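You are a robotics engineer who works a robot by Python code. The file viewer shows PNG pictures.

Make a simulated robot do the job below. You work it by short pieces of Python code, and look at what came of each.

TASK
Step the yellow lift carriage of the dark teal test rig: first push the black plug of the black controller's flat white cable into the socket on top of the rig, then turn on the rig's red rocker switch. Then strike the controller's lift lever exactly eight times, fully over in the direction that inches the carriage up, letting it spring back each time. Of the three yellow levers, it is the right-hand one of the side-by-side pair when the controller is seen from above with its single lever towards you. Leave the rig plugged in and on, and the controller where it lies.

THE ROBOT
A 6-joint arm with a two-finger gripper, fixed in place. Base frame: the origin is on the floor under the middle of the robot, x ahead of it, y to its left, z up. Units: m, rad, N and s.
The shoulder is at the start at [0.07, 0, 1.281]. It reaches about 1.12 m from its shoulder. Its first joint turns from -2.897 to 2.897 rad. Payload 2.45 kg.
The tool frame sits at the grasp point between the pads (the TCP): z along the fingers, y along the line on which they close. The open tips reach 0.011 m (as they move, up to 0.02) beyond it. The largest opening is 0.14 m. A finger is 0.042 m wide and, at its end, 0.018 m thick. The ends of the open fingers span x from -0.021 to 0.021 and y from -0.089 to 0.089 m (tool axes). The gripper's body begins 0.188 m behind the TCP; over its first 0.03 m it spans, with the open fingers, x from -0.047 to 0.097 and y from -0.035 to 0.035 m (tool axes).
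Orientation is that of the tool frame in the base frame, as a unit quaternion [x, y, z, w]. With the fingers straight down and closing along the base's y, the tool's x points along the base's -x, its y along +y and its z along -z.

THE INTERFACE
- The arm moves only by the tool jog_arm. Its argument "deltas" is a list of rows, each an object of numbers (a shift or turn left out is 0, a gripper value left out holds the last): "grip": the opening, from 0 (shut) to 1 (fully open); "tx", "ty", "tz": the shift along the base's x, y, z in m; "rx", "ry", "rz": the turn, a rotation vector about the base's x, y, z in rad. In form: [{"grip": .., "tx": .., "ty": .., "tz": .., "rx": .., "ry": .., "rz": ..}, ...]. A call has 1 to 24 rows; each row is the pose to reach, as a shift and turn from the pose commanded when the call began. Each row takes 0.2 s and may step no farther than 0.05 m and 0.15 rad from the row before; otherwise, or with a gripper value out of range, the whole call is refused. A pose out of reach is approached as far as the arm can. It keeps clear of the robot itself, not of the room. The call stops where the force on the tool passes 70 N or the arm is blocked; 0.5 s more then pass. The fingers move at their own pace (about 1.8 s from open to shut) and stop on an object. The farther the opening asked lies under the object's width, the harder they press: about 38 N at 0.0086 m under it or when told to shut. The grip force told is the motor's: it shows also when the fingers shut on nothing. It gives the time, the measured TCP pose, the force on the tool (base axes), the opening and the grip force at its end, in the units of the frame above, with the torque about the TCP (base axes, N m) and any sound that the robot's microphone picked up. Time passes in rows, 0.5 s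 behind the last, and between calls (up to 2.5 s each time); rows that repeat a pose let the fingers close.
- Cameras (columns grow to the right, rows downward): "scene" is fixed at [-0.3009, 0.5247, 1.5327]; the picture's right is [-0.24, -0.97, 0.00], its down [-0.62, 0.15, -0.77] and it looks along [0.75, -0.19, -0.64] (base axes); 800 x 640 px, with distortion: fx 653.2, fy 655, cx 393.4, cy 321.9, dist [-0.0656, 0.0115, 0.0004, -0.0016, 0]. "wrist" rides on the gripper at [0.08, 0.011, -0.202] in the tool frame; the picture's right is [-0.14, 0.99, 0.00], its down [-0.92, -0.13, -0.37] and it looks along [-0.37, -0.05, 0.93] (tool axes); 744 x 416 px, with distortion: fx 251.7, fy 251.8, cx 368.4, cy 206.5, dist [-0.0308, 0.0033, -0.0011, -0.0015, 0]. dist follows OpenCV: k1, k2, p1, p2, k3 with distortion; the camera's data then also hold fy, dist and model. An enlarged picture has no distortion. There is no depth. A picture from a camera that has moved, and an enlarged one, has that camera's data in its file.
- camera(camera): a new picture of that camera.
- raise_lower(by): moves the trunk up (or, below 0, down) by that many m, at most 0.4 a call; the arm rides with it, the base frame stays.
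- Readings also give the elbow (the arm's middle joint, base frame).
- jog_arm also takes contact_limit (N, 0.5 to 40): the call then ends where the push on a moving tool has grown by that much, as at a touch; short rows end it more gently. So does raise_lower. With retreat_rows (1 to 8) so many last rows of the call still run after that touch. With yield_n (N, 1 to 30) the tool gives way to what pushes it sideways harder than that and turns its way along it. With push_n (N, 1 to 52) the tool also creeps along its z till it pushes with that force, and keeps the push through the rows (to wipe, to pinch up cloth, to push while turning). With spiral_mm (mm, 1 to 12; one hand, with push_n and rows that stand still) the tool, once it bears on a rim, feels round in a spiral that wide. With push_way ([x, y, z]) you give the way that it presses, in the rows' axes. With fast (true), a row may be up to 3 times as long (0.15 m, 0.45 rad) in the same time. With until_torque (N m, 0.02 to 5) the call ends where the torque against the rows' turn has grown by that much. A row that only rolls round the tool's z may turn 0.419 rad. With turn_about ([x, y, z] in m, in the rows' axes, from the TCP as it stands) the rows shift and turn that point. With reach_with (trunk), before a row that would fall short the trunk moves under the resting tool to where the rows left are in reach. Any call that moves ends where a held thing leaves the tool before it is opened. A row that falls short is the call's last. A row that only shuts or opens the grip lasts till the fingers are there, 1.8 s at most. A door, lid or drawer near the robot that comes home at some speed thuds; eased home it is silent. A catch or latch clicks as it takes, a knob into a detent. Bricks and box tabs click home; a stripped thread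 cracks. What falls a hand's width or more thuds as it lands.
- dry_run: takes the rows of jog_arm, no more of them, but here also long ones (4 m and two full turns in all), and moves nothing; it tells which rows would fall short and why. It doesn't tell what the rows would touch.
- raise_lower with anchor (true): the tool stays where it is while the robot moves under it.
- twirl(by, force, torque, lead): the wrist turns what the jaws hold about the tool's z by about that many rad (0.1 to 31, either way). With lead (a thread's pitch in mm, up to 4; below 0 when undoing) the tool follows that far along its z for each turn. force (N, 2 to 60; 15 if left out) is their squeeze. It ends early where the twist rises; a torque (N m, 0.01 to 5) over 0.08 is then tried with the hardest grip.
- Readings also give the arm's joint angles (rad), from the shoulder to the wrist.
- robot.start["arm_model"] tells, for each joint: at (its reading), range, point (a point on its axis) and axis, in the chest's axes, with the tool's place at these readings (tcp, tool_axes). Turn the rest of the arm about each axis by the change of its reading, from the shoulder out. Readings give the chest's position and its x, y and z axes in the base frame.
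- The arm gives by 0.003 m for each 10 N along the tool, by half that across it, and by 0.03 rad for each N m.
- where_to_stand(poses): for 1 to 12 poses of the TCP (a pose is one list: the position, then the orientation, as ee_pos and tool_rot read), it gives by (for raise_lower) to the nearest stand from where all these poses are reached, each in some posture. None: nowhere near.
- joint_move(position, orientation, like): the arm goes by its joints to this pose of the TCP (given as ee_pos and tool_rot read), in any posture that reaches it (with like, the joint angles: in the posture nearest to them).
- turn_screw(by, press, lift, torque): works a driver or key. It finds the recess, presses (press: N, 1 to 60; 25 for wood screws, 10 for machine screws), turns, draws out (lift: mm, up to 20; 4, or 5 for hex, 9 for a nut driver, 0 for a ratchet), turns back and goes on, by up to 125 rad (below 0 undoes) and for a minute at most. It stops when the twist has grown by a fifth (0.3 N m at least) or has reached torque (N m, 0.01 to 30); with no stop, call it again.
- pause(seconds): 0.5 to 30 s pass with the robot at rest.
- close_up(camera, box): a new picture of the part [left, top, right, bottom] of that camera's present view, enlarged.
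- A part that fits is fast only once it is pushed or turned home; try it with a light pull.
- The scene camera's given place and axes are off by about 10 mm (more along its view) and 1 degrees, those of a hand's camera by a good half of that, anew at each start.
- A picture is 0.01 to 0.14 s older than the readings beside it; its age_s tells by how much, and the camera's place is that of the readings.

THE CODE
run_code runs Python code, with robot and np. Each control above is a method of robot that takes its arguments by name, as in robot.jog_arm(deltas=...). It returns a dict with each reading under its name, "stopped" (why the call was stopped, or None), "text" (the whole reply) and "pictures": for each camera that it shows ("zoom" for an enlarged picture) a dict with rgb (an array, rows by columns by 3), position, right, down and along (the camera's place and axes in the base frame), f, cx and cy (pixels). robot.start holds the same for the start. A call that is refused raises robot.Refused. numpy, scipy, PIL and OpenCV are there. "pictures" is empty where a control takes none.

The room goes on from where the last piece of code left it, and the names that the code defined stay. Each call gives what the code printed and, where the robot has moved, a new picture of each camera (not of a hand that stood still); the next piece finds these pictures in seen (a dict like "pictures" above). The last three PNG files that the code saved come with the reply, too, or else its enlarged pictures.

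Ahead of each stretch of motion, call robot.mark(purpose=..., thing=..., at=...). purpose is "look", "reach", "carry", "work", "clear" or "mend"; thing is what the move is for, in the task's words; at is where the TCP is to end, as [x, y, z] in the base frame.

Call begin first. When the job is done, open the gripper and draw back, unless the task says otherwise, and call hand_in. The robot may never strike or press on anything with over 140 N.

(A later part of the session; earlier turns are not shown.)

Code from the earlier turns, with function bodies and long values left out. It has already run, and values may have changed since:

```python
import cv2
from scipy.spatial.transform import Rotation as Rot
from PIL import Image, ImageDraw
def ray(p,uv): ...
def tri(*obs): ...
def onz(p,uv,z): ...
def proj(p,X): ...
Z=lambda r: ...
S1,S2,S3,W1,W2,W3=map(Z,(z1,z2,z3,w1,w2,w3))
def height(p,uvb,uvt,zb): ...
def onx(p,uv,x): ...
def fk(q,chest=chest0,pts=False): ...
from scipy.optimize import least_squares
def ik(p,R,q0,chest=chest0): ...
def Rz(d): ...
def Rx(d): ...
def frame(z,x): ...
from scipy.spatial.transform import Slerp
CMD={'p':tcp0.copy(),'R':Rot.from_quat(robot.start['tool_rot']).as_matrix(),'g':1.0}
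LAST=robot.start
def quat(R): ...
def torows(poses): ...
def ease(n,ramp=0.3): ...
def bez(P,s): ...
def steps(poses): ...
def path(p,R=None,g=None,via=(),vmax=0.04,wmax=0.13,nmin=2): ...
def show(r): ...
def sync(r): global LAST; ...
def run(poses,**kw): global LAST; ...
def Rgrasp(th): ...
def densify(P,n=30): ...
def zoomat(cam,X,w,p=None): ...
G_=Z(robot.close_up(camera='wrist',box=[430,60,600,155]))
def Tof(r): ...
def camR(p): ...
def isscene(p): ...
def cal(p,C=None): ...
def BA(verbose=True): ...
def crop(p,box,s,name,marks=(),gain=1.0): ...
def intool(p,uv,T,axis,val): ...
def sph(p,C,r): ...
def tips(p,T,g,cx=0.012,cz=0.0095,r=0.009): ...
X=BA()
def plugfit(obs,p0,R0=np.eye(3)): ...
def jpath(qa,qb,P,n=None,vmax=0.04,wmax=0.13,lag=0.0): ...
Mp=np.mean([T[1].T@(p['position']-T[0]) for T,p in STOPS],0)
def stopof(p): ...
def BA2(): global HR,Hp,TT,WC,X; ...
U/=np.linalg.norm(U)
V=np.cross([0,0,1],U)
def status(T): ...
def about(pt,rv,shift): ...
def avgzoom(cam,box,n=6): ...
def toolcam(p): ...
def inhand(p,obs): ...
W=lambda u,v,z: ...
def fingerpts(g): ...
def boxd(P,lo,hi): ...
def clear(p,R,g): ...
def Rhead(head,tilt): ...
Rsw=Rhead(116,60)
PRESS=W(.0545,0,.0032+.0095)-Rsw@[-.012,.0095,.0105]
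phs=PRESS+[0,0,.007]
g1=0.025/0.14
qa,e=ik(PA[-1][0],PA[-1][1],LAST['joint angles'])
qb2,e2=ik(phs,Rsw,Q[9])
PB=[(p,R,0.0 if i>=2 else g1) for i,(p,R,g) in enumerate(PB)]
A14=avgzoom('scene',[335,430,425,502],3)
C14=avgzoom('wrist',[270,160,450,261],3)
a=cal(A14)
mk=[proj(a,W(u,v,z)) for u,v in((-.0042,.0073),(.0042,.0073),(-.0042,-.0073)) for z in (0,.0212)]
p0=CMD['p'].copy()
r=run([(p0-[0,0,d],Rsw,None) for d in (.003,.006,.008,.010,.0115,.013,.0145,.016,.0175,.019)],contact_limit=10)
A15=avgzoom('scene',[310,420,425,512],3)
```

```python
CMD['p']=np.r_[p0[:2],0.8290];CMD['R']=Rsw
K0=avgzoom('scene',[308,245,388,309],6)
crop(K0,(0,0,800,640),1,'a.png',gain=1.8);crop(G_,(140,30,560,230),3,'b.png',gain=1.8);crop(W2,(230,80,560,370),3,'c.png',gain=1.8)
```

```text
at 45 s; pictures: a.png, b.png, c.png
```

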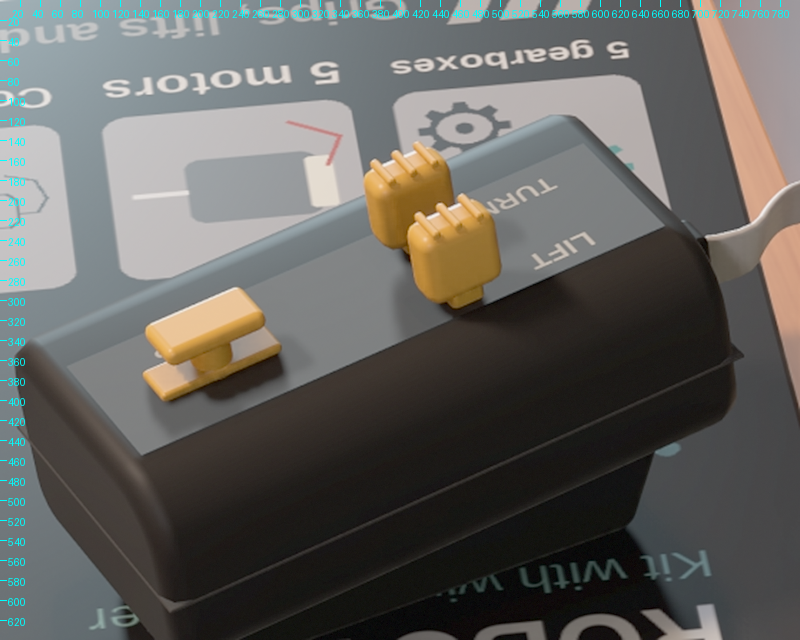

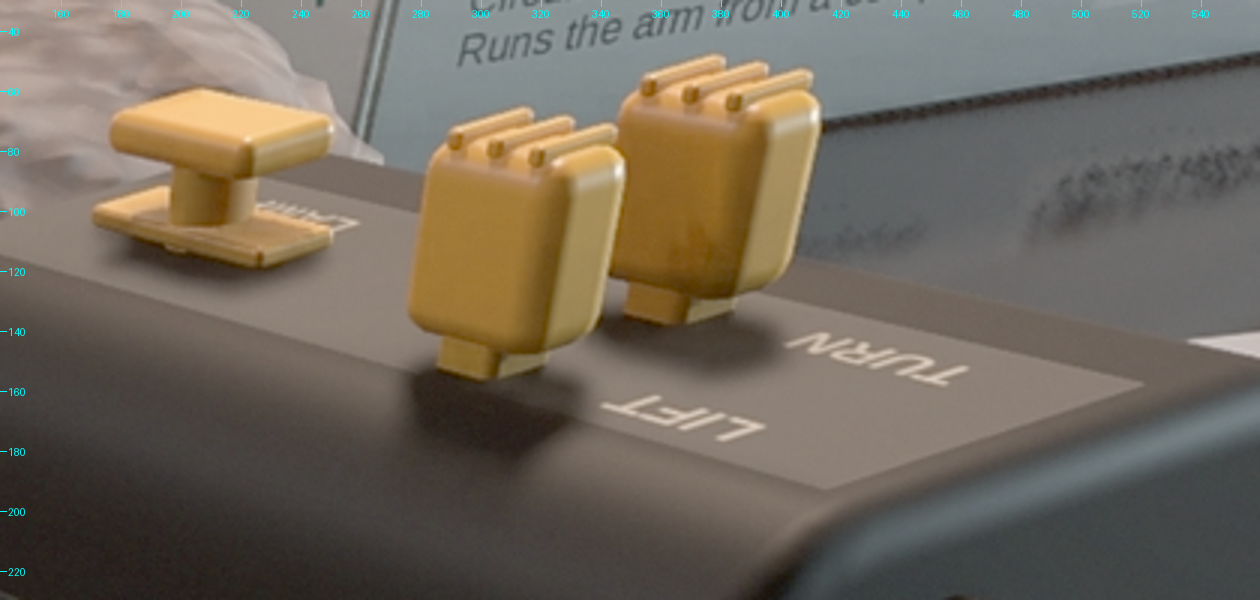

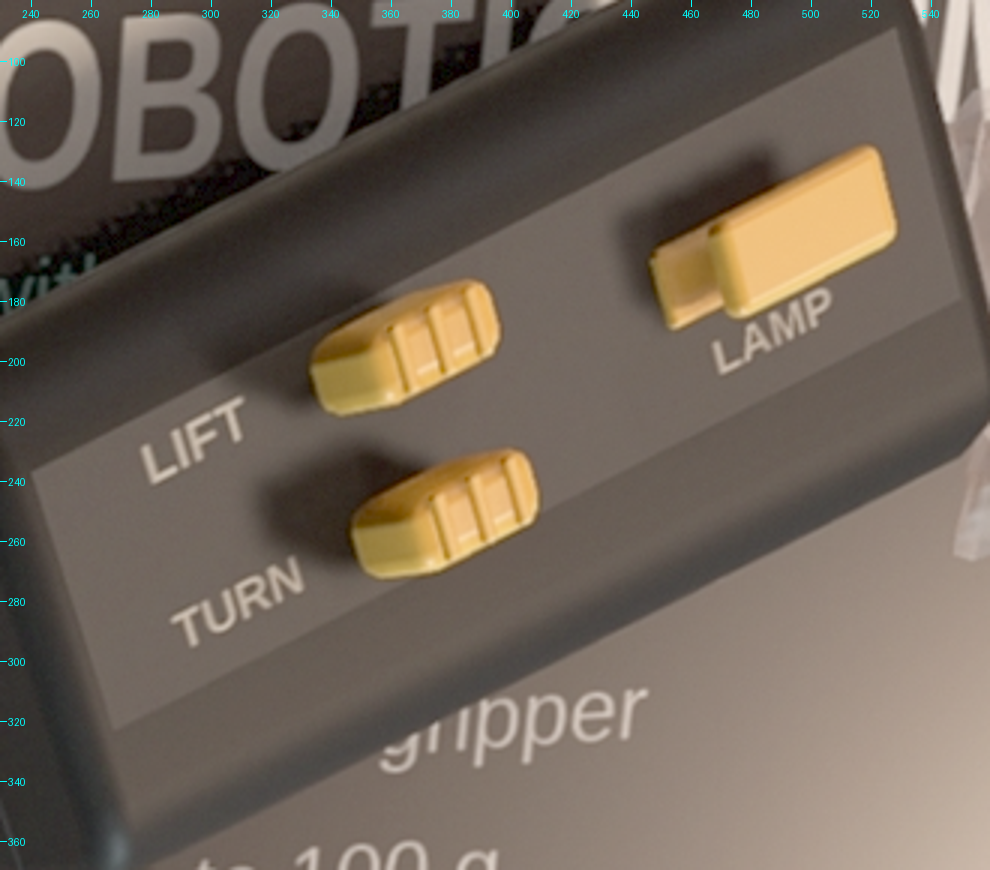

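```python
def t3(*o): return tri(*[(cal(p),uv) for p,uv in o])
CP={}
for n,o in dict(FR=[(K0,(665,226)),(G_,(415,192)),(W2,(240,237))],FL=[(K0,(582,143)),(G_,(521,157)),(W2,(267,323))],BR=[(K0,(142,456)),(W2,(528,88))],BL=[(K0,(67,364)),(W2,(550,179))],
  liftR=[(K0,(459,224)),(G_,(305,77)),(W2,(373,181))],liftL=[(K0,(441,203)),(G_,(329,68)),(W2,(379,203))],turnR=[(K0,(413,171)),(G_,(370,59)),(W2,(386,238))],
  lampFR=[(K0,(264,316)),(G_,(222,77)),(W2,(470,153))],lampBR=[(K0,(170,355)),(G_,(178,68)),(W2,(521,128))],lampFL=[(K0,(239,288)),(G_,(250,68)),(W2,(479,184))],
  stemFR=[(K0,(482,298)),(G_,(305,156))],stemBR=[(K0,(455,308)),(G_,(285,152))]).items():
    CP[n],e=t3(*o);print(n,CP[n],e)
F=CP['FR']+CP['FL']-CP['BR']-CP['BL'];print(F/np.linalg.norm(F));F[2]=0;F/=np.linalg.norm(F);RT=np.cross(F,[0,0,1]);print(F,RT,np.degrees(np.arctan2(F[1],F[0])))
LV=(CP['liftR']+CP['liftL'])/2;FRZ=np.c_[F,RT,[0,0,1]];print(LV)
for n in CP: print(n,FRZ.T@(CP[n]-LV))
def onplane(p,uv,P,n):
    o,d=ray(cal(p),uv);return o+d*((P-o)@n)/(d@n)
for uv in [(424,245),(498,222),(499,275),(428,303),(175,600),(742,355),(628,527),(655,455)]: print(uv,FRZ.T@(onplane(K0,uv,LV+RT*.0035,RT)-LV))
```

```text
FR [0.5681 0.3492 0.9064] [0.0007, 0.0008, 0.0005]
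FL [0.5946 0.3577 0.9065] [0.0005, 0.0005, 0.0005]
BR [0.5378 0.442  0.8959] [0.0006, 0.0006]
BL [0.5647 0.4503 0.8965] [0.0005, 0.0005]
liftR [0.5582 0.3853 0.9189] [0.0006, 0.0007, 0.0008]
liftL [0.5643 0.3872 0.9193] [0.0006, 0.0006, 0.0006]
turnR [0.5746 0.3898 0.919 ] [0.0007, 0.0006, 0.0007]
lampFR [0.5544 0.4187 0.9089] [0.0006, 0.0009, 0.0007]
lampBR [0.5496 0.4349 0.9069] [0.0006, 0.0008, 0.0008]
lampFL [0.5631 0.4217 0.9089] [0.0004, 0.0005, 0.0002]
stemFR [0.5614 0.3822 0.9021] [0.0007, 0.0007]
stemBR [0.5592 0.387  0.9018] [0.0003, 0.0003]
[ 0.307  -0.9459  0.105 ]
[ 0.3087 -0.9511  0.    ] [-0.9511 -0.3087  0.    ] -72.01731692815524
[0.5613 0.3862 0.9191]
FR [ 0.0373  0.0049 -0.0127]
FL [ 0.0374 -0.0229 -0.0126]
BR [-0.0603  0.0051 -0.0232]
BL [-0.0598 -0.023  -0.0226]
liftR [-0.0001  0.0032 -0.0002]
liftL [ 0.0001 -0.0032  0.0002]
turnR [ 0.0008 -0.0138 -0.0001]
lampFR [-0.033  -0.0035 -0.0102]
lampBR [-0.0499 -0.0039 -0.0122]
lampFL [-0.0332 -0.0126 -0.0102]
stemFR [ 0.0039  0.0012 -0.017 ]
stemBR [-0.0014  0.0017 -0.0173]
(424, 245) [-0.0074  0.0035 -0.0017]
(498, 222) [ 0.0063  0.0035 -0.0022]
(499, 275) [ 0.0061  0.0035 -0.0127]
(428, 303) [-0.0072  0.0035 -0.0134]
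(175, 600) [-0.0563  0.0035 -0.0551]
(742, 355) [ 0.0523  0.0035 -0.0463]
(628, 527) [ 0.0293  0.0035 -0.0741]
(655, 455) [ 0.0349  0.0035 -0.0608]
at 45 s; pictures: none, as the robot has not moved
```

```python
sl6=np.radians(6.1);Fs=F*np.cos(sl6)+np.array([0,0,np.sin(sl6)]);Ns=np.cross(RT,Fs);print(Ns)
t8=np.radians(8);Rl=frame(F*np.sin(t8)-np.array([0,0,np.cos(t8)]),RT);print(Rl)
gl=0.030
CYL=np.array([0,gl/2+.0095,.0105])
PL=LV+Fs*(-0.0075-0.004-0.0095)+Ns*(-0.0045)+RT*(0.021-0.0062)-Rl@CYL;print(PL)
phl=PL+Ns*0.028
def path2(P,R,g,lag=0.15,lead=0.1,n=24):
    sl=Slerp([0,1],Rot.from_matrix([CMD['R'],R]));ss=np.linspace(0,1,400);B=np.array([bez(P,s) for s in ss]);L=np.r_[0,np.cumsum(np.linalg.norm(np.diff(B,axis=0),axis=1))];L/=L[-1]
    out=[]
    for e in ease(n):
        w=np.clip((e-lag)/(1-lag-lead),0,1);w=0.5*w+0.5*w*w*(3-2*w)
        out.append((bez(P,np.interp(e,L,ss)),sl(w).as_matrix(),g if e>.45 else None))
    return out
c=CMD['p']
PD=[(c+[0,0,.005]-0.002*V,Rsw,None)]+path2([c+[0,0,.005]-0.002*V,c-0.15*V-0.01*U+[0,0,.03],[0.33,0.33,1.05],phl+[-.03,0,.10],phl],Rl,gl/.14,lag=.06,lead=.02,n=21)
print(steps(PD));q=LAST['joint angles']
for p,R,g in PD:
    q=ik(p,R,q)[0];print(p,clear(p,R,0 if g is None else gl),q)
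print(robot.dry_run(deltas=torows(PD))['text'])
```

```text
[-0.0328  0.1011  0.9943]
[[-0.9511 -0.3057  0.043 ]
 [-0.3087  0.9419 -0.1324]
 [-0.     -0.1392 -0.9903]]
[0.5479 0.3794 0.9262]
(np.float64(0.025978059753554803), 0.1468452120581235)
[0.2609 0.4287 0.834 ] [0.0106 0.0148 0.0362 0.0279 0.0123 0.0013] [-0.5181  1.2421  0.      2.1243  1.76    1.0757 -0.2554]
[0.2624 0.426  0.8346] [0.0111 0.0151 0.0387 0.0309 0.0128 0.0017] [-0.5092  1.2407  0.      2.1253  1.7514  1.0737 -0.2554]
[0.2671 0.4179 0.8366] [0.0127 0.0161 0.0465 0.0402 0.0149 0.0047] [-0.4835  1.2353  0.      2.1286  1.7257  1.0677 -0.2542]
[0.2744 0.4055 0.8412] [0.0178 0.0224 0.0593 0.0549 0.0195 0.0183] [-0.4448  1.2212  0.      2.1342  1.6819  1.055  -0.2484]
[0.284  0.3902 0.8497] [0.0212 0.037  0.075  0.0748 0.0302 0.0379] [-0.4101  1.1771  0.      2.1388  1.6036  1.0118 -0.2293]
[0.2951 0.3746 0.863 ] [0.0266 0.0569 0.0933 0.0985 0.0517 0.0614] [-0.3837  1.1116  0.      2.143   1.5035  0.9603 -0.1916]
[0.3072 0.361  0.8809] [0.0389 0.081  0.1117 0.1234 0.0776 0.0867] [-0.3739  1.029   0.      2.143   1.3841  0.9087 -0.1309]
[0.3199 0.3511 0.9012] [0.0516 0.1055 0.1285 0.147  0.1038 0.1116] [-0.3824  0.94    0.      2.1339  1.2494  0.865  -0.0488]
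[0.3335 0.345  0.9225] [0.0651 0.1301 0.1462 0.1692 0.1287 0.1359] [-0.4061  0.854   0.      2.1123  1.1015  0.8341  0.0496]
[0.3484 0.3421 0.9436] [0.0792 0.1545 0.1651 0.1906 0.1523 0.1592] [-0.4411  0.7779  0.      2.0771  0.9434  0.8182  0.1564]
[0.3651 0.3421 0.9634] [0.0906 0.1779 0.1861 0.2097 0.1723 0.181 ] [-0.4831  0.717   0.      2.0287  0.7815  0.8174  0.2613]
[0.384  0.3444 0.9812] [0.1094 0.2023 0.2049 0.2287 0.1923 0.2011] [-0.5286  0.6744  0.      1.9691  0.623   0.8293  0.3543]
[0.405  0.3487 0.9959] [0.1257 0.2265 0.2247 0.2467 0.2092 0.2198] [-0.5739  0.6513  0.      1.9014  0.4737  0.849   0.4284]
[0.428  0.3543 1.0064] [0.1394 0.248  0.2448 0.2634 0.2227 0.237 ] [-0.6162  0.647   0.      1.8298  0.3369  0.8705  0.4809]
[0.4525 0.3608 1.0119] [0.14   0.2666 0.2645 0.2784 0.2342 0.2524] [-0.6534  0.6594  0.      1.7587  0.2137  0.8877  0.5131]
[0.4775 0.3675 1.0115] [0.121  0.2833 0.2835 0.2909 0.2431 0.2654] [-0.6842  0.6856  0.      1.6925  0.1039  0.8954  0.5295]
[0.5013 0.3736 1.0048] [0.1015 0.2966 0.2998 0.3006 0.2487 0.2751] [-0.7077  0.7216  0.      1.6365  0.0087  0.8903  0.5361]
[0.5209 0.3781 0.9929] [0.0832 0.3057 0.3124 0.3067 0.2506 0.281 ] [-0.724   0.7607  0.      1.596  -0.0682  0.873   0.5394]
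[0.5345 0.3808 0.9788] [0.067  0.31   0.3202 0.3081 0.2497 0.2833] [-0.7346  0.7961  0.      1.5719 -0.1256  0.849   0.5439]
[0.5424 0.3819 0.9659] [0.0539 0.311  0.3242 0.3071 0.2471 0.2823] [-0.7411  0.8231  0.      1.5609 -0.1644  0.8254  0.55  ]
[0.546  0.3822 0.9571] [0.0452 0.3108 0.326  0.3058 0.2443 0.2809] [-0.7408  0.8411  0.      1.5529 -0.1752  0.8135  0.5515]
[0.547  0.3822 0.954 ] [0.0422 0.3106 0.3265 0.3052 0.2433 0.2803] [-0.7398  0.8475  0.      1.5498 -0.1759  0.8102  0.5514]
every row is in reach
at 45 s; pictures: scene, wrist
```

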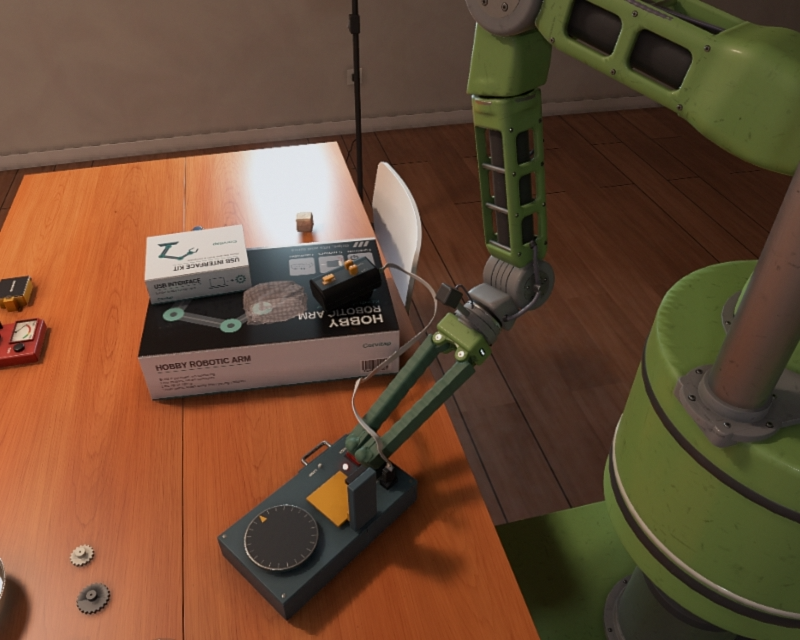

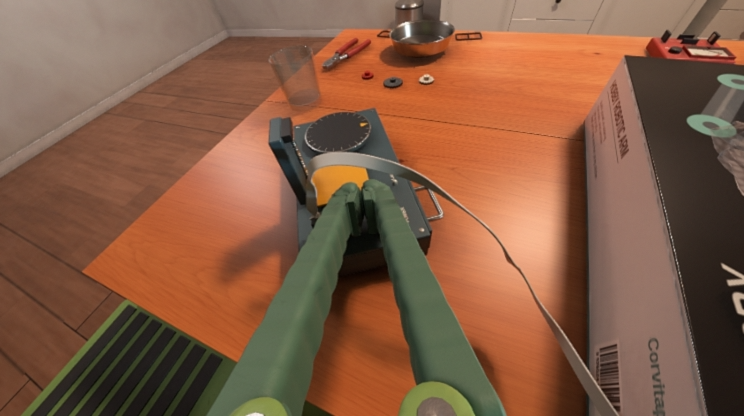

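```python
robot.mark(purpose='reach',thing="controller's lift lever",at=[float(v) for v in PL])
r=run(PD);T16=Tof(r)
K1=avgzoom('scene',[308,245,388,309],3)
C16=avgzoom('wrist',[290,160,450,250],3)
RIG0=avgzoom('scene',[295,435,410,527],4)
mk=[proj(cal(C16),CP[n]) for n in ('liftR','liftL','turnR','FR','FL','lampFR','lampBR','BR')];print(np.array(mk))
crop(C16,(0,0,744,416),2,'a.png',mk,gain=1.5);crop(K1,(0,0,800,640),1,'b.png',gain=1.5);crop(RIG0,(0,0,800,640),1,'c.png',gain=1.3)
```

```text
{'stopped': None, 'time_s': 49.4, 'ee_pos': [0.5484, 0.3823, 0.9511], 'tool_rot': [-0.153, 0.986, -0.071, 0.011], 'ft_force': [-0.6, 0.0, 0.1], 'ft_torque': [0.05, 0.04, 0.0], 'gripper_width': 0.03, 'finger_force': 0.1, 'joint angles': [-0.742, 0.855, 0.0, 1.541, -0.178, 0.815, 0.559], 'chest position': [0.0394, 0.0013, 1.2809]}
   >> ["joints allow a turn about the tool's z of: [2.443, -3.491]"]
[[368.6471 199.8131]
 [371.8425 226.106 ]
 [375.3842 266.9386]
 [224.3795 186.3551]
 [244.5129 288.2576]
 [516.2874 198.52  ]
 [589.2734 191.0523]
 [629.2393 135.122 ]]
at 49 s; pictures: scene, wrist, a.png, b.png, c.png
```

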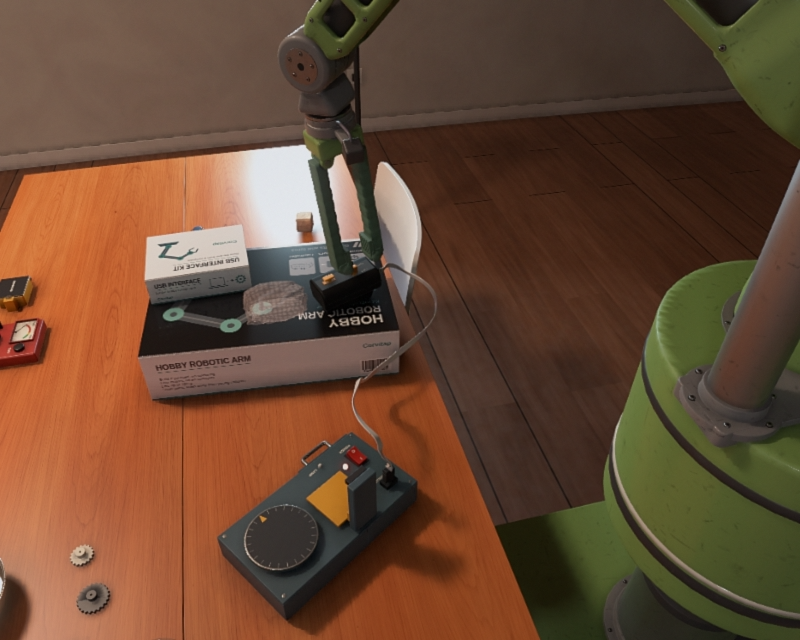

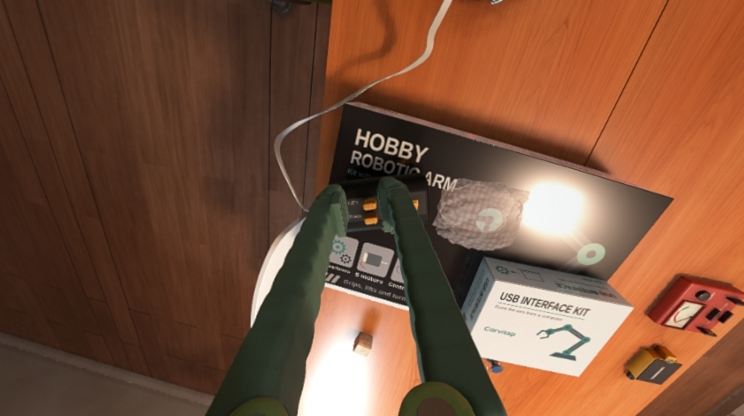

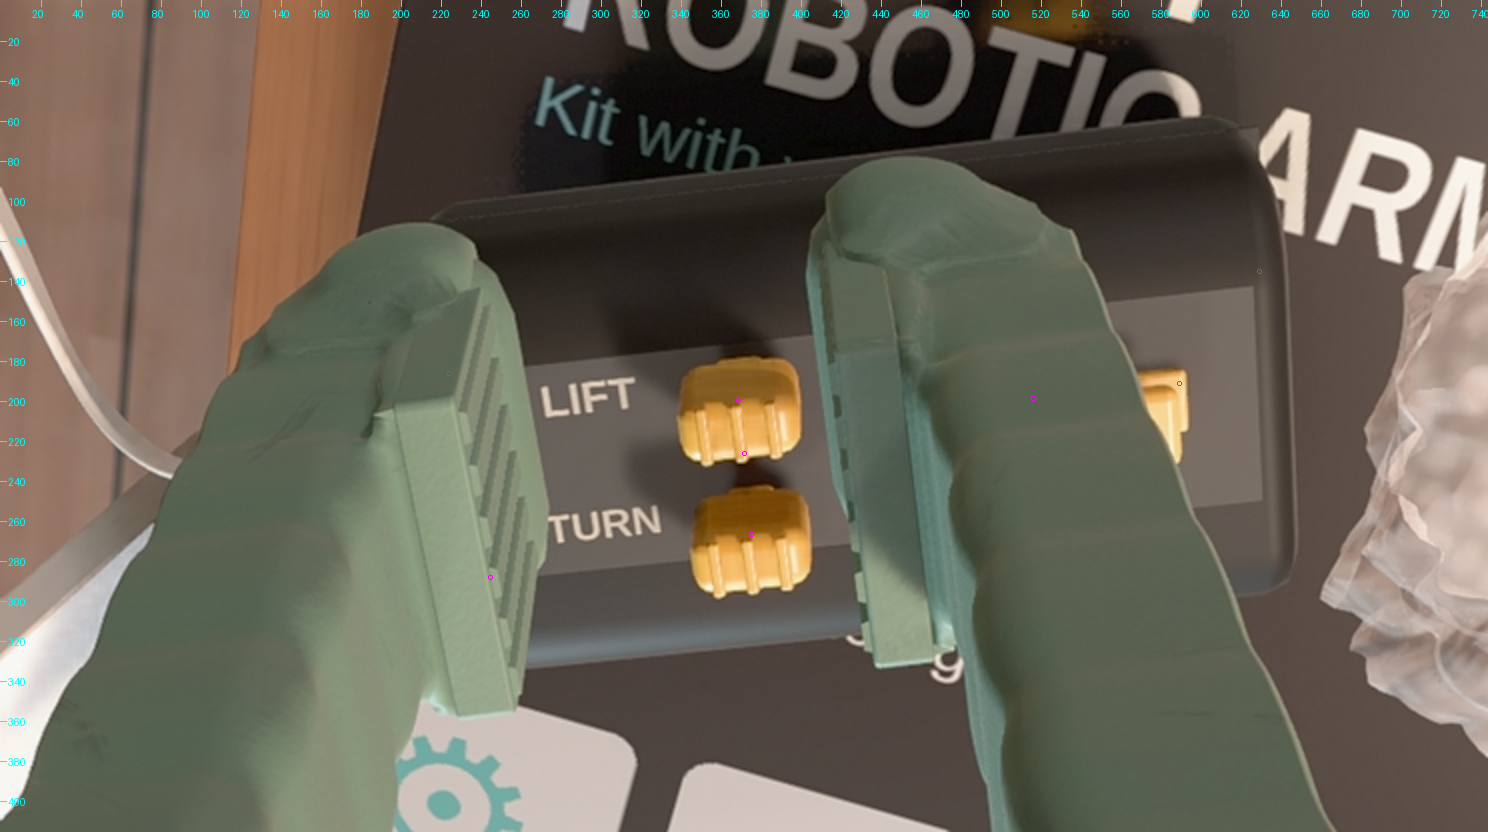

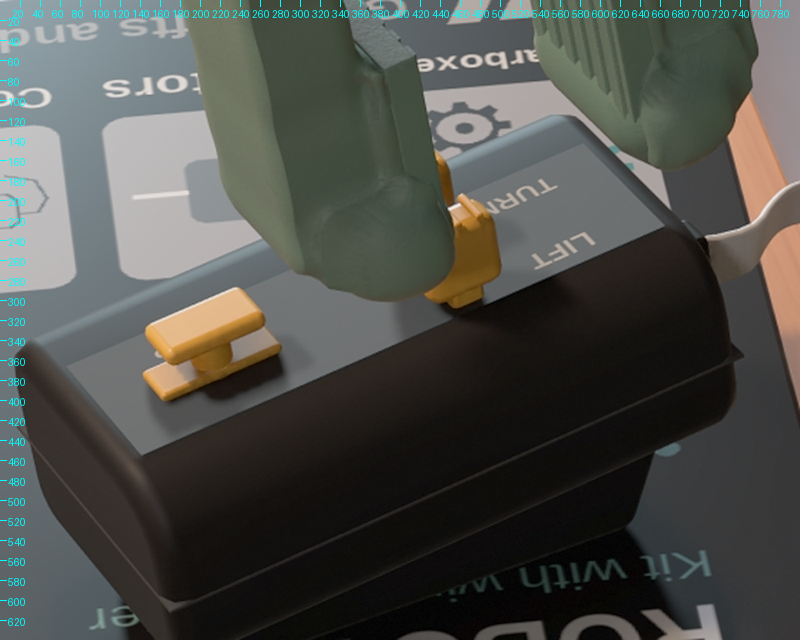

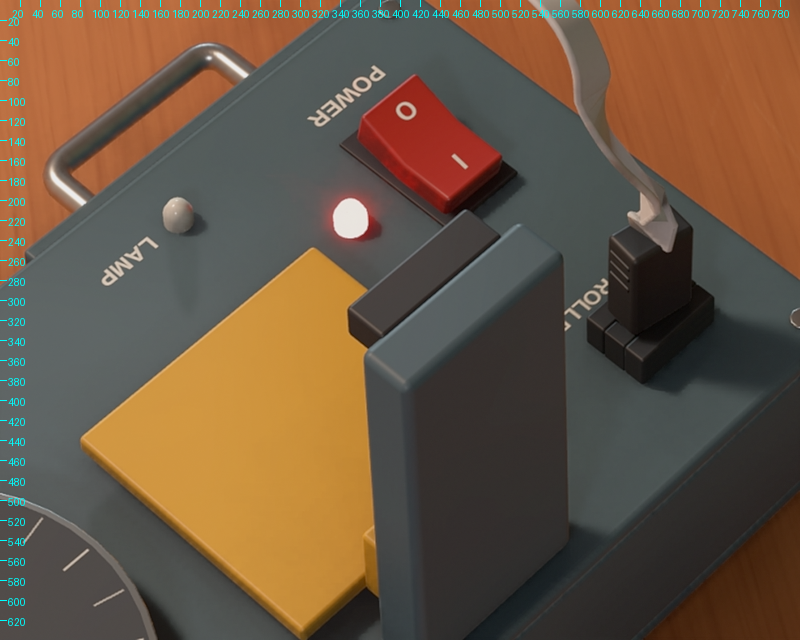

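```python
def handpos(wz,wobs,sz=None,sobs=()):
    R=CMD['R'];q=toolcam(wz)
    def f(x):
        Rr=Rot.from_rotvec(x[3:]).as_matrix()@Tof(LAST)[1]
        r=[proj(q,Rr.T@(CP[n]-x[:3]))-uv for n,uv in wobs.items()]
        r+=[proj(cal(sz),x[:3]+Rr@P)-uv for P,uv in sobs];r.append(x[3:]/.002)
        return np.concatenate(r)
    s=least_squares(f,np.r_[CMD['p'],0,0,0],x_scale=.001);print(s.fun.round(1));return s.x[:3]
hp=handpos(C16,dict(liftR=(368.5,202.5),liftL=(370.5,230),turnR=(375,269),BR=(626,143),BL=(630,249)),K1,[([.016,.0172,-.0233],(415,57))])
for n,v in dict(pic=hp,fk=fk(LAST['joint angles'])[0],read=T16[0],cam=C16['position']-T16[1]@Mp).items(): print(n,FRZ.T@(v-CMD['p']))
crop(K1,(180,0,780,330),2,'a.png',tips(K1,(hp,T16[1]),.03,cz=.0105,r=.0095)+[(415,57)],gain=1.5)
```

```text
[-2.1  1.6 -0.9  0.3 -1.9  1.9  0.5 -3.1  1.4 -0.9  1.9 -0.8 -1.9  0.1
  1. ]
pic [ 0.0002 -0.0005 -0.001 ]
fk [-0.0011 -0.0008 -0.002 ]
read [ 0.0004 -0.0013 -0.0029]
cam [ 0.0009 -0.0018 -0.0013]
at 49 s; pictures: a.png
```

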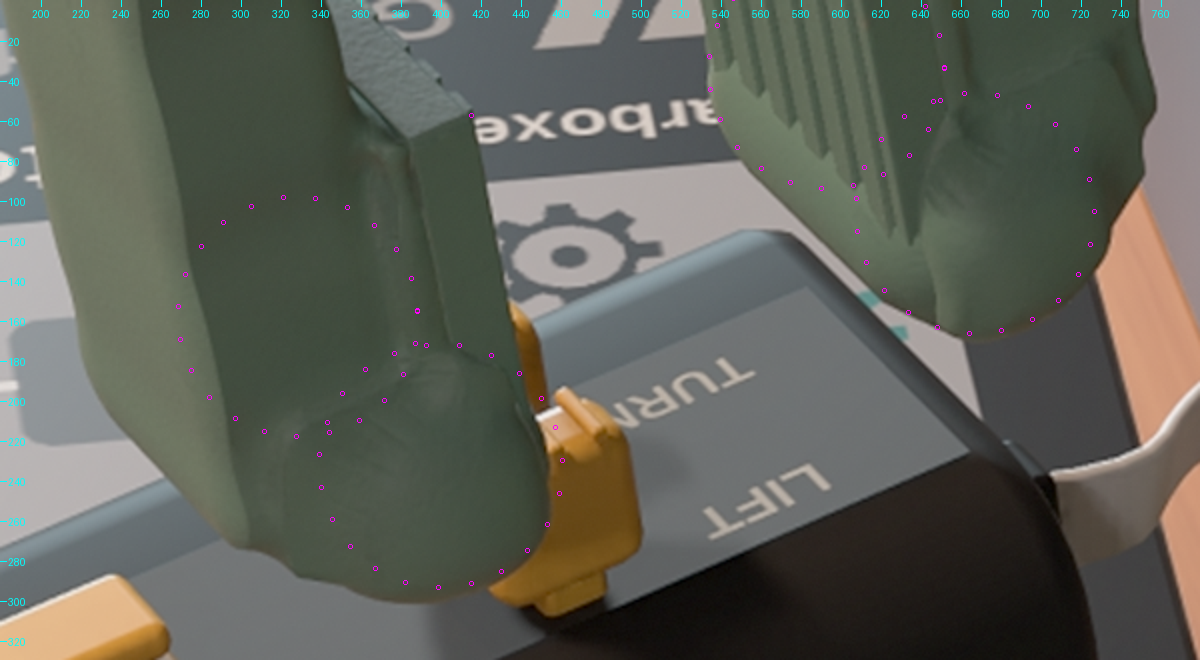

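```python
CMD['p']=CMD['p']+FRZ@[0,-0.001,-0.002]
PL=PL+Fs*0.0008+RT*0.001
r=run(path(PL,Rl,None,vmax=0.005),contact_limit=3);T17=Tof(r)
K2=avgzoom('scene',[308,245,388,309],3)
C17=avgzoom('wrist',[305,160,425,227],3)
crop(C17,(0,0,744,416),2,'a.png',gain=1.5);crop(K2,(0,0,800,640),1,'b.png',gain=1.5)
print(FRZ.T@(T17[0]-CMD['p']),FRZ.T@(fk(LAST['joint angles'])[0]-CMD['p']))
```

```text
{'stopped': None, 'time_s': 51.3, 'ee_pos': [0.5474, 0.3782, 0.9279], 'tool_rot': [-0.153, 0.986, -0.071, 0.011], 'ft_force': [0.8, 0.7, -0.4], 'ft_torque': [0.05, 0.03, -0.01], 'gripper_width': 0.03, 'finger_force': 0.1, 'joint angles': [-0.738, 0.888, 0.0, 1.553, -0.187, 0.77, 0.567], 'chest position': [0.0394, 0.0013, 1.2809]}
   >> ["joints allow a turn about the tool's z of: [2.443, -3.491]"]
[ 0.0002 -0.0001  0.0016] [-0.0009  0.0006  0.0016]
at 51 s; pictures: scene, wrist, a.png, b.png
```

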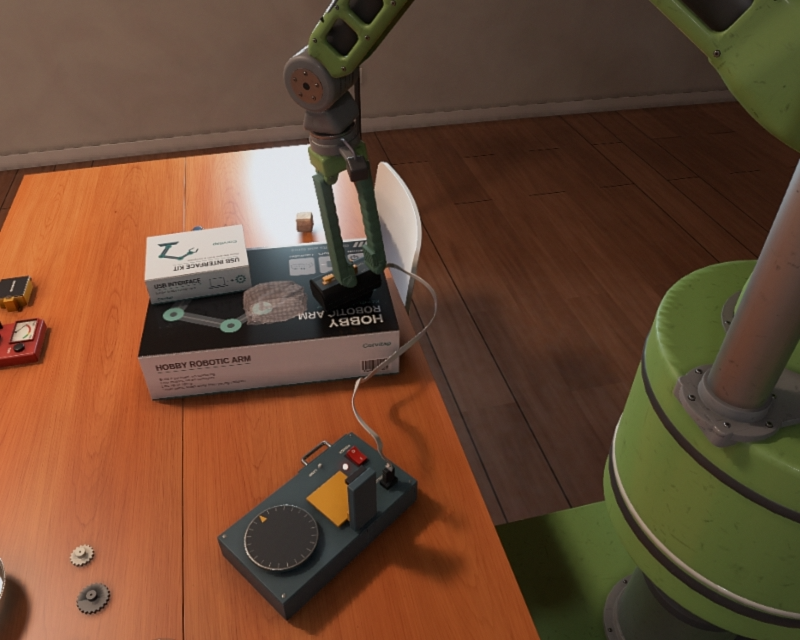

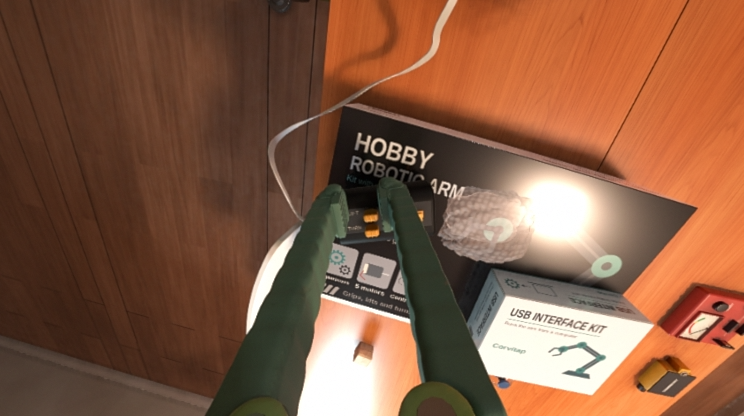

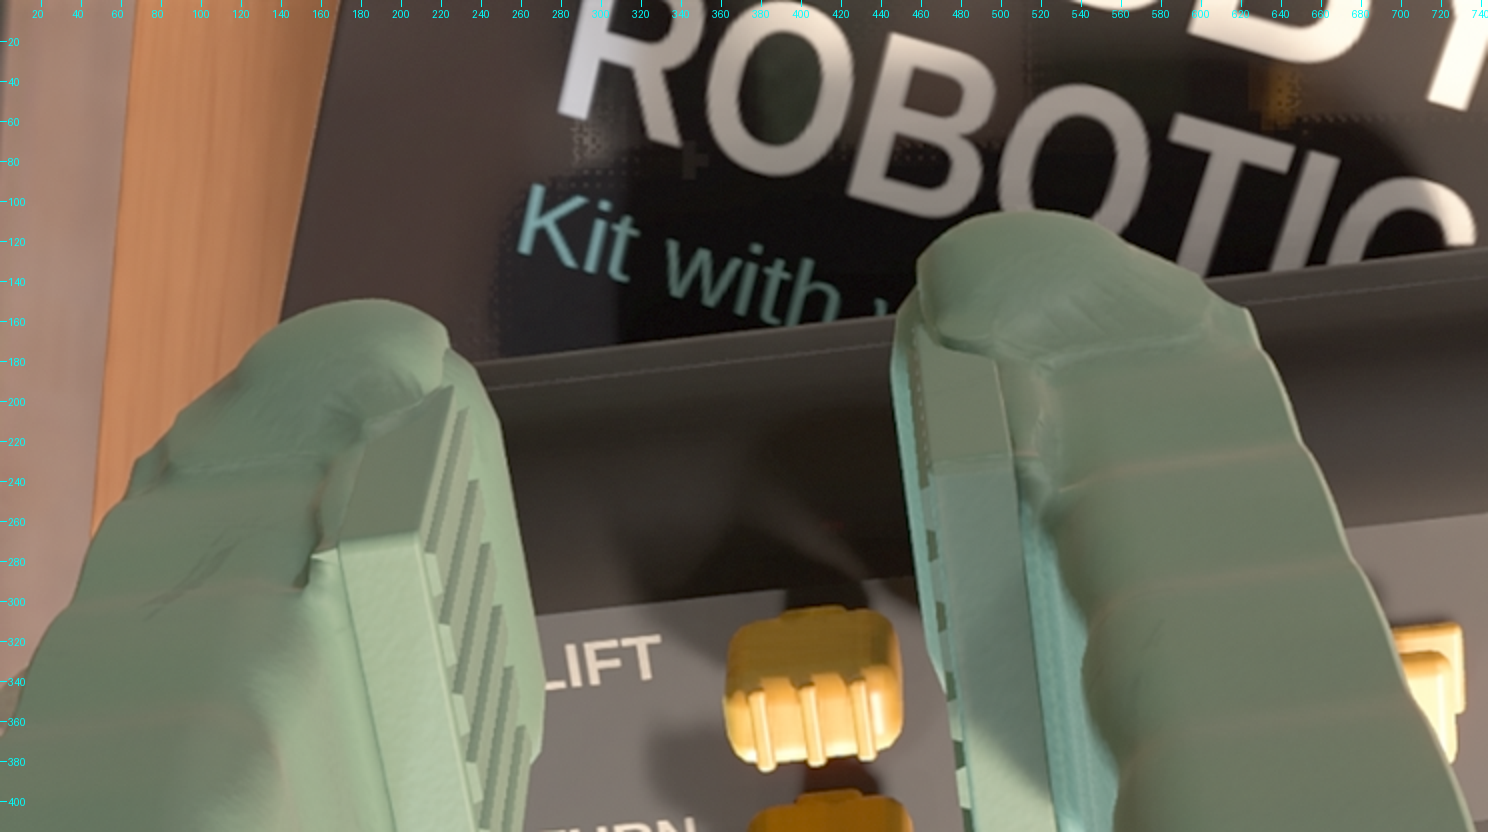

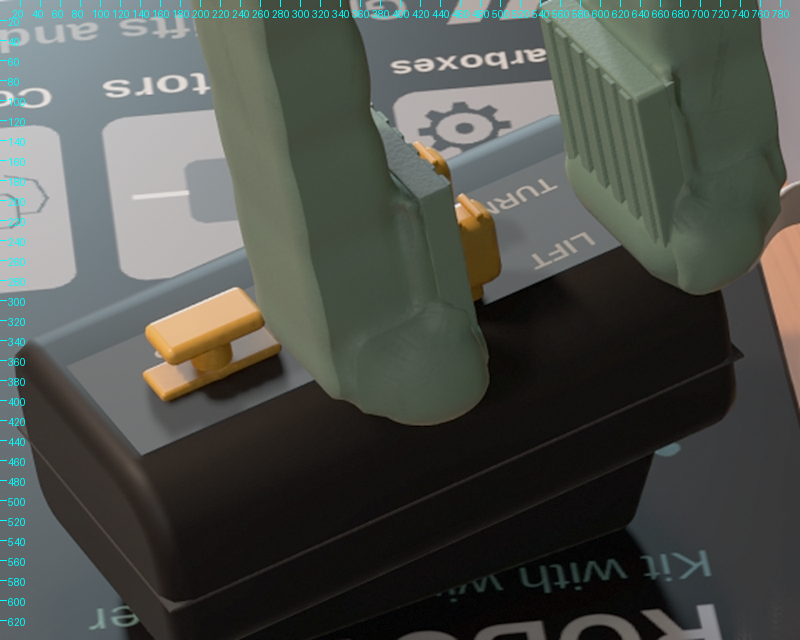

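```python
hp=handpos(C17,dict(liftR=(403,341),liftL=(407,381)),K2,[([.016,.0172,-.0233],(450,179))]);print(FRZ.T@(hp-CMD['p']))
def yellow(rgb):
    h=cv2.cvtColor(np.asarray(rgb).astype(np.uint8),cv2.COLOR_RGB2HSV);return (h[...,0]>=14)&(h[...,0]<=32)&(h[...,1]>90)&(h[...,2]>70)
def carriage(p):
    m=yellow(p['rgb']).astype(np.uint8);m=cv2.morphologyEx(m,cv2.MORPH_OPEN,np.ones((3,3)))
    n,l,st,c=cv2.connectedComponentsWithStats(m);k=1+np.argmax(st[1:,4]);ys,xs=np.where(l==k);sel=xs<=xs.min()+2;uv=(xs[sel].mean(),ys[sel].mean())
    o,d=ray(cal(p),uv);t=((X['car2']-o)[:2]@d[:2])/(d[:2]@d[:2]);return (o+d*t)[2]
def shift(p,ref=K2,box=(10,310,200,470)):
    g=lambda a:cv2.cvtColor(np.asarray(a).astype(np.float32),cv2.COLOR_RGB2GRAY)
    t=g(ref['rgb'])[box[1]:box[3],box[0]+30:box[2]];im=g(p['rgb'])[box[1]-30:box[3]+30,box[0]:box[2]+30]
    r=cv2.matchTemplate(im,t,cv2.TM_CCOEFF_NORMED);y,x=np.unravel_index(r.argmax(),r.shape)
    sp=lambda a,b,c:0.5*(a-c)/(a-2*b+c)
    if 0<x<60 and 0<y<60: return np.array([x-30+sp(*r[y,x-1:x+2]),y-30+sp(*r[y-1:y+2,x])])/6.0
    return np.array([x-30,y-30])/6.0
def lever(p):
    m=yellow(p['rgb']).astype(np.uint8);m[:,:200]=0;m[:,560:]=0;m[:60]=0;m=cv2.morphologyEx(m,cv2.MORPH_OPEN,np.ones((3,3)))
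    f=lambda a,b:np.mean([np.argmax(m[y]) for y in range(a,b)])
    return f(ROWS[0],ROWS[0]+10),f(ROWS[1],ROWS[1]+10)
def snap():
    return dict(k=Z(robot.close_up(camera='scene',box=[308,245,388,309])),w=Z(robot.close_up(camera='wrist',box=[305,190,425,257])),r=Z(robot.close_up(camera='scene',box=[295,435,410,527])))
s0=snap();ROWS=(165,255)
print(carriage(RIG0),carriage(s0['r']),carriage(S1),shift(s0['k']),shift(K0),lever(s0['w']))
crop(s0['w'],(0,0,744,416),1,'a.png',gain=1.3)
```

```text
[-0.9  1.  -0.2 -1.6  1.3  0.1 -0.5  0.2 -0.6]
[0.0001 0.0012 0.0042]
0.8020066898174397 0.8020066898174397 0.8021869103046637 [0.0002 0.0013] [0.0248 0.0118] (np.float64(361.6), np.float64(370.7))
at 51 s; pictures: a.png
```

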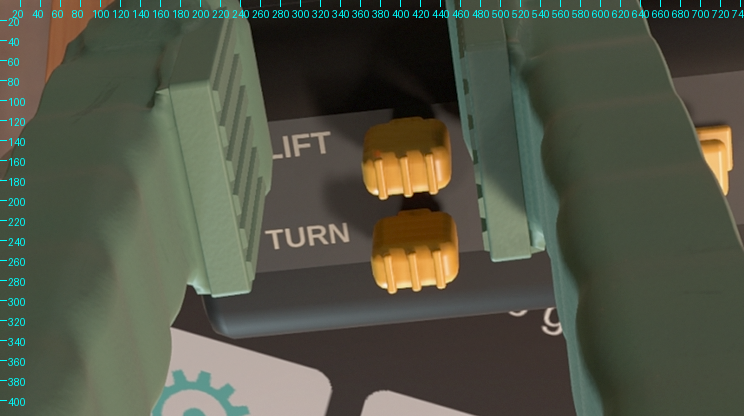

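```python
P0=PL-Ns*0.0022-RT*0.0008
robot.mark(purpose='work',thing="strike the controller's lift lever (1 of 8)",at=[float(v) for v in P0+Fs*0.012])
at=lambda d:(P0+Fs*d/1000,Rl,None)
LOG=[];l0=np.diff(lever(s0['w']))[0];c0=carriage(s0['r'])
def meas(tag):
    s=snap();lv=(np.diff(lever(s['w']))[0]-l0)/6.2;sh=shift(s['k']);ch=(carriage(s['r'])-c0)*1000
    LOG.append((tag,s));print('   ==',tag,'lever mm',round(lv,2),'ctrl mm',sh.round(2),'carriage mm',round(ch,2));return lv,sh,ch
d=9;r=run([at(2),at(5.5),at(d)]);lv,sh,ch=meas(d)
while d<17 and np.linalg.norm(sh)<0.15 and not r['stopped'] and -np.array(r['ft_force'])@F<5:
    d+=2;r=run([at(d)]);prev=lv;lv,sh,ch=meas(d)
    if lv-prev<0.9: break
r=run([at(d/2),at(0)]);meas('back')
ims=[np.hstack([s['w']['rgb'][60:340,180:560],cv2.resize(s['k']['rgb'],(350,280)),cv2.resize(s['r']['rgb'],(350,280))]) for t,s in LOG]
Image.fromarray(np.vstack(ims)).save('a.png')
```

```text
{'stopped': None, 'time_s': 52.3, 'ee_pos': [0.5507, 0.3705, 0.9257], 'tool_rot': [-0.154, 0.986, -0.069, 0.011], 'ft_force': [0.8, 0.6, 0.4], 'ft_torque': [0.0, 0.0, -0.01], 'gripper_width': 0.03, 'finger_force': 0.4, 'joint angles': [-0.724, 0.885, 0.0, 1.566, -0.188, 0.756, 0.557], 'chest position': [0.0394, 0.0014, 1.2809]}
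   >> ["joints allow a turn about the tool's z of: [2.443, -3.491]"]
   == 9 lever mm 3.18 ctrl mm [ 1.06 -2.47] carriage mm 0.0
{'stopped': None, 'time_s': 53.2, 'ee_pos': [0.5492, 0.3779, 0.9257], 'tool_rot': [-0.154, 0.985, -0.071, 0.011], 'ft_force': [-0.7, -0.7, 1.3], 'ft_torque': [0.0, -0.01, 0.01], 'gripper_width': 0.03, 'finger_force': 0.0, 'joint angles': [-0.737, 0.895, 0.0, 1.548, -0.188, 0.768, 0.567], 'chest position': [0.0393, 0.0013, 1.2809]}
   >> ["joints allow a turn about the tool's z of: [2.443, -3.491]"]
   == back lever mm -55.34 ctrl mm [-5.   1.5] carriage mm 0.0
at 54 s; pictures: scene, wrist, a.png
```

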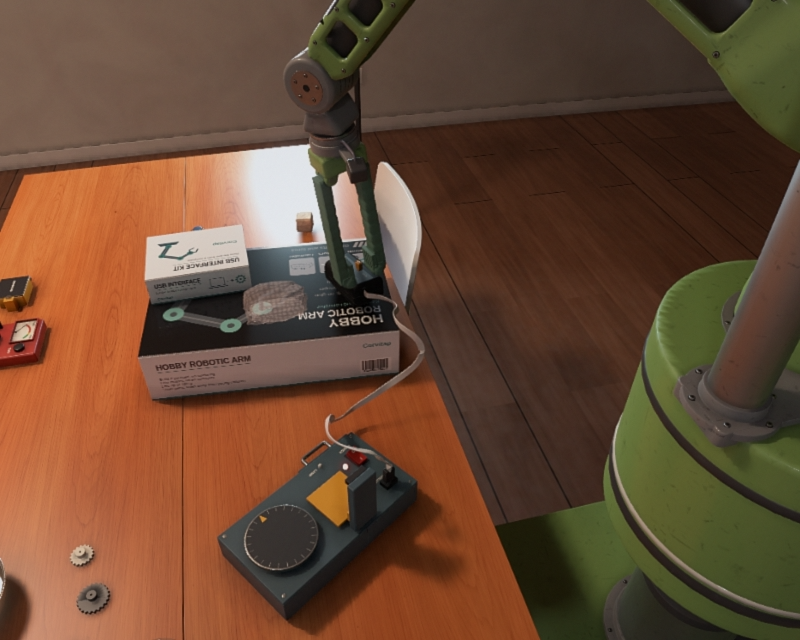

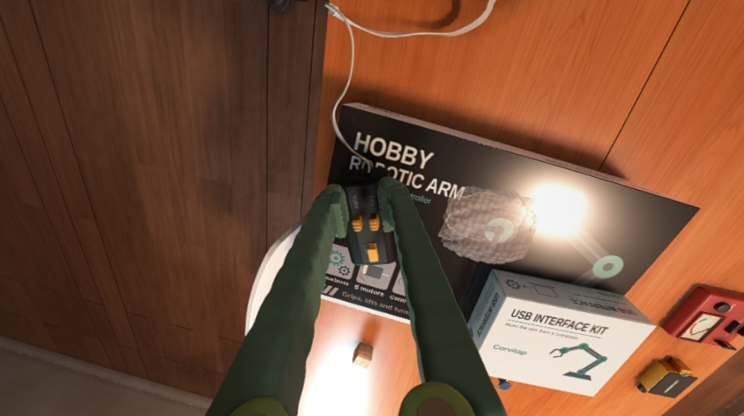

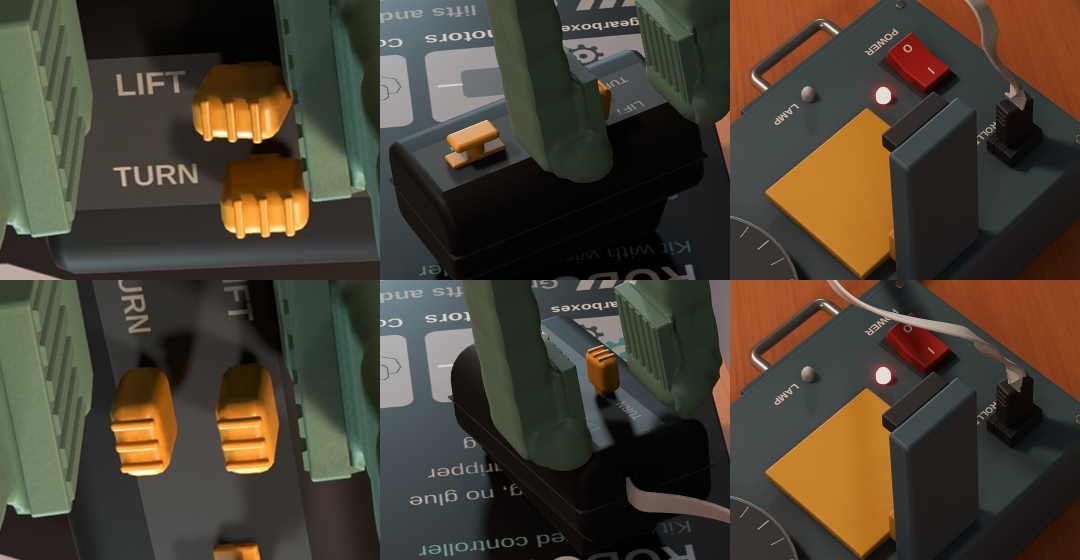

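```python
T18=Tof(LAST)
K3=avgzoom('scene',[305,240,425,336],3)
C18=avgzoom('wrist',[265,160,475,278],3)
crop(K3,(0,0,800,640),1,'a.png',gain=1.8);crop(C18,(150,0,600,416),2,'b.png',gain=1.8)
s=LOG[0][1];Image.fromarray(np.hstack([((K2['rgb']/255)**(1/1.8)*255).astype(np.uint8),((s['k']['rgb']/255)**(1/1.8)*255).astype(np.uint8)])).save('c.png')
```

```text
at 54 s; pictures: a.png, b.png, c.png
```

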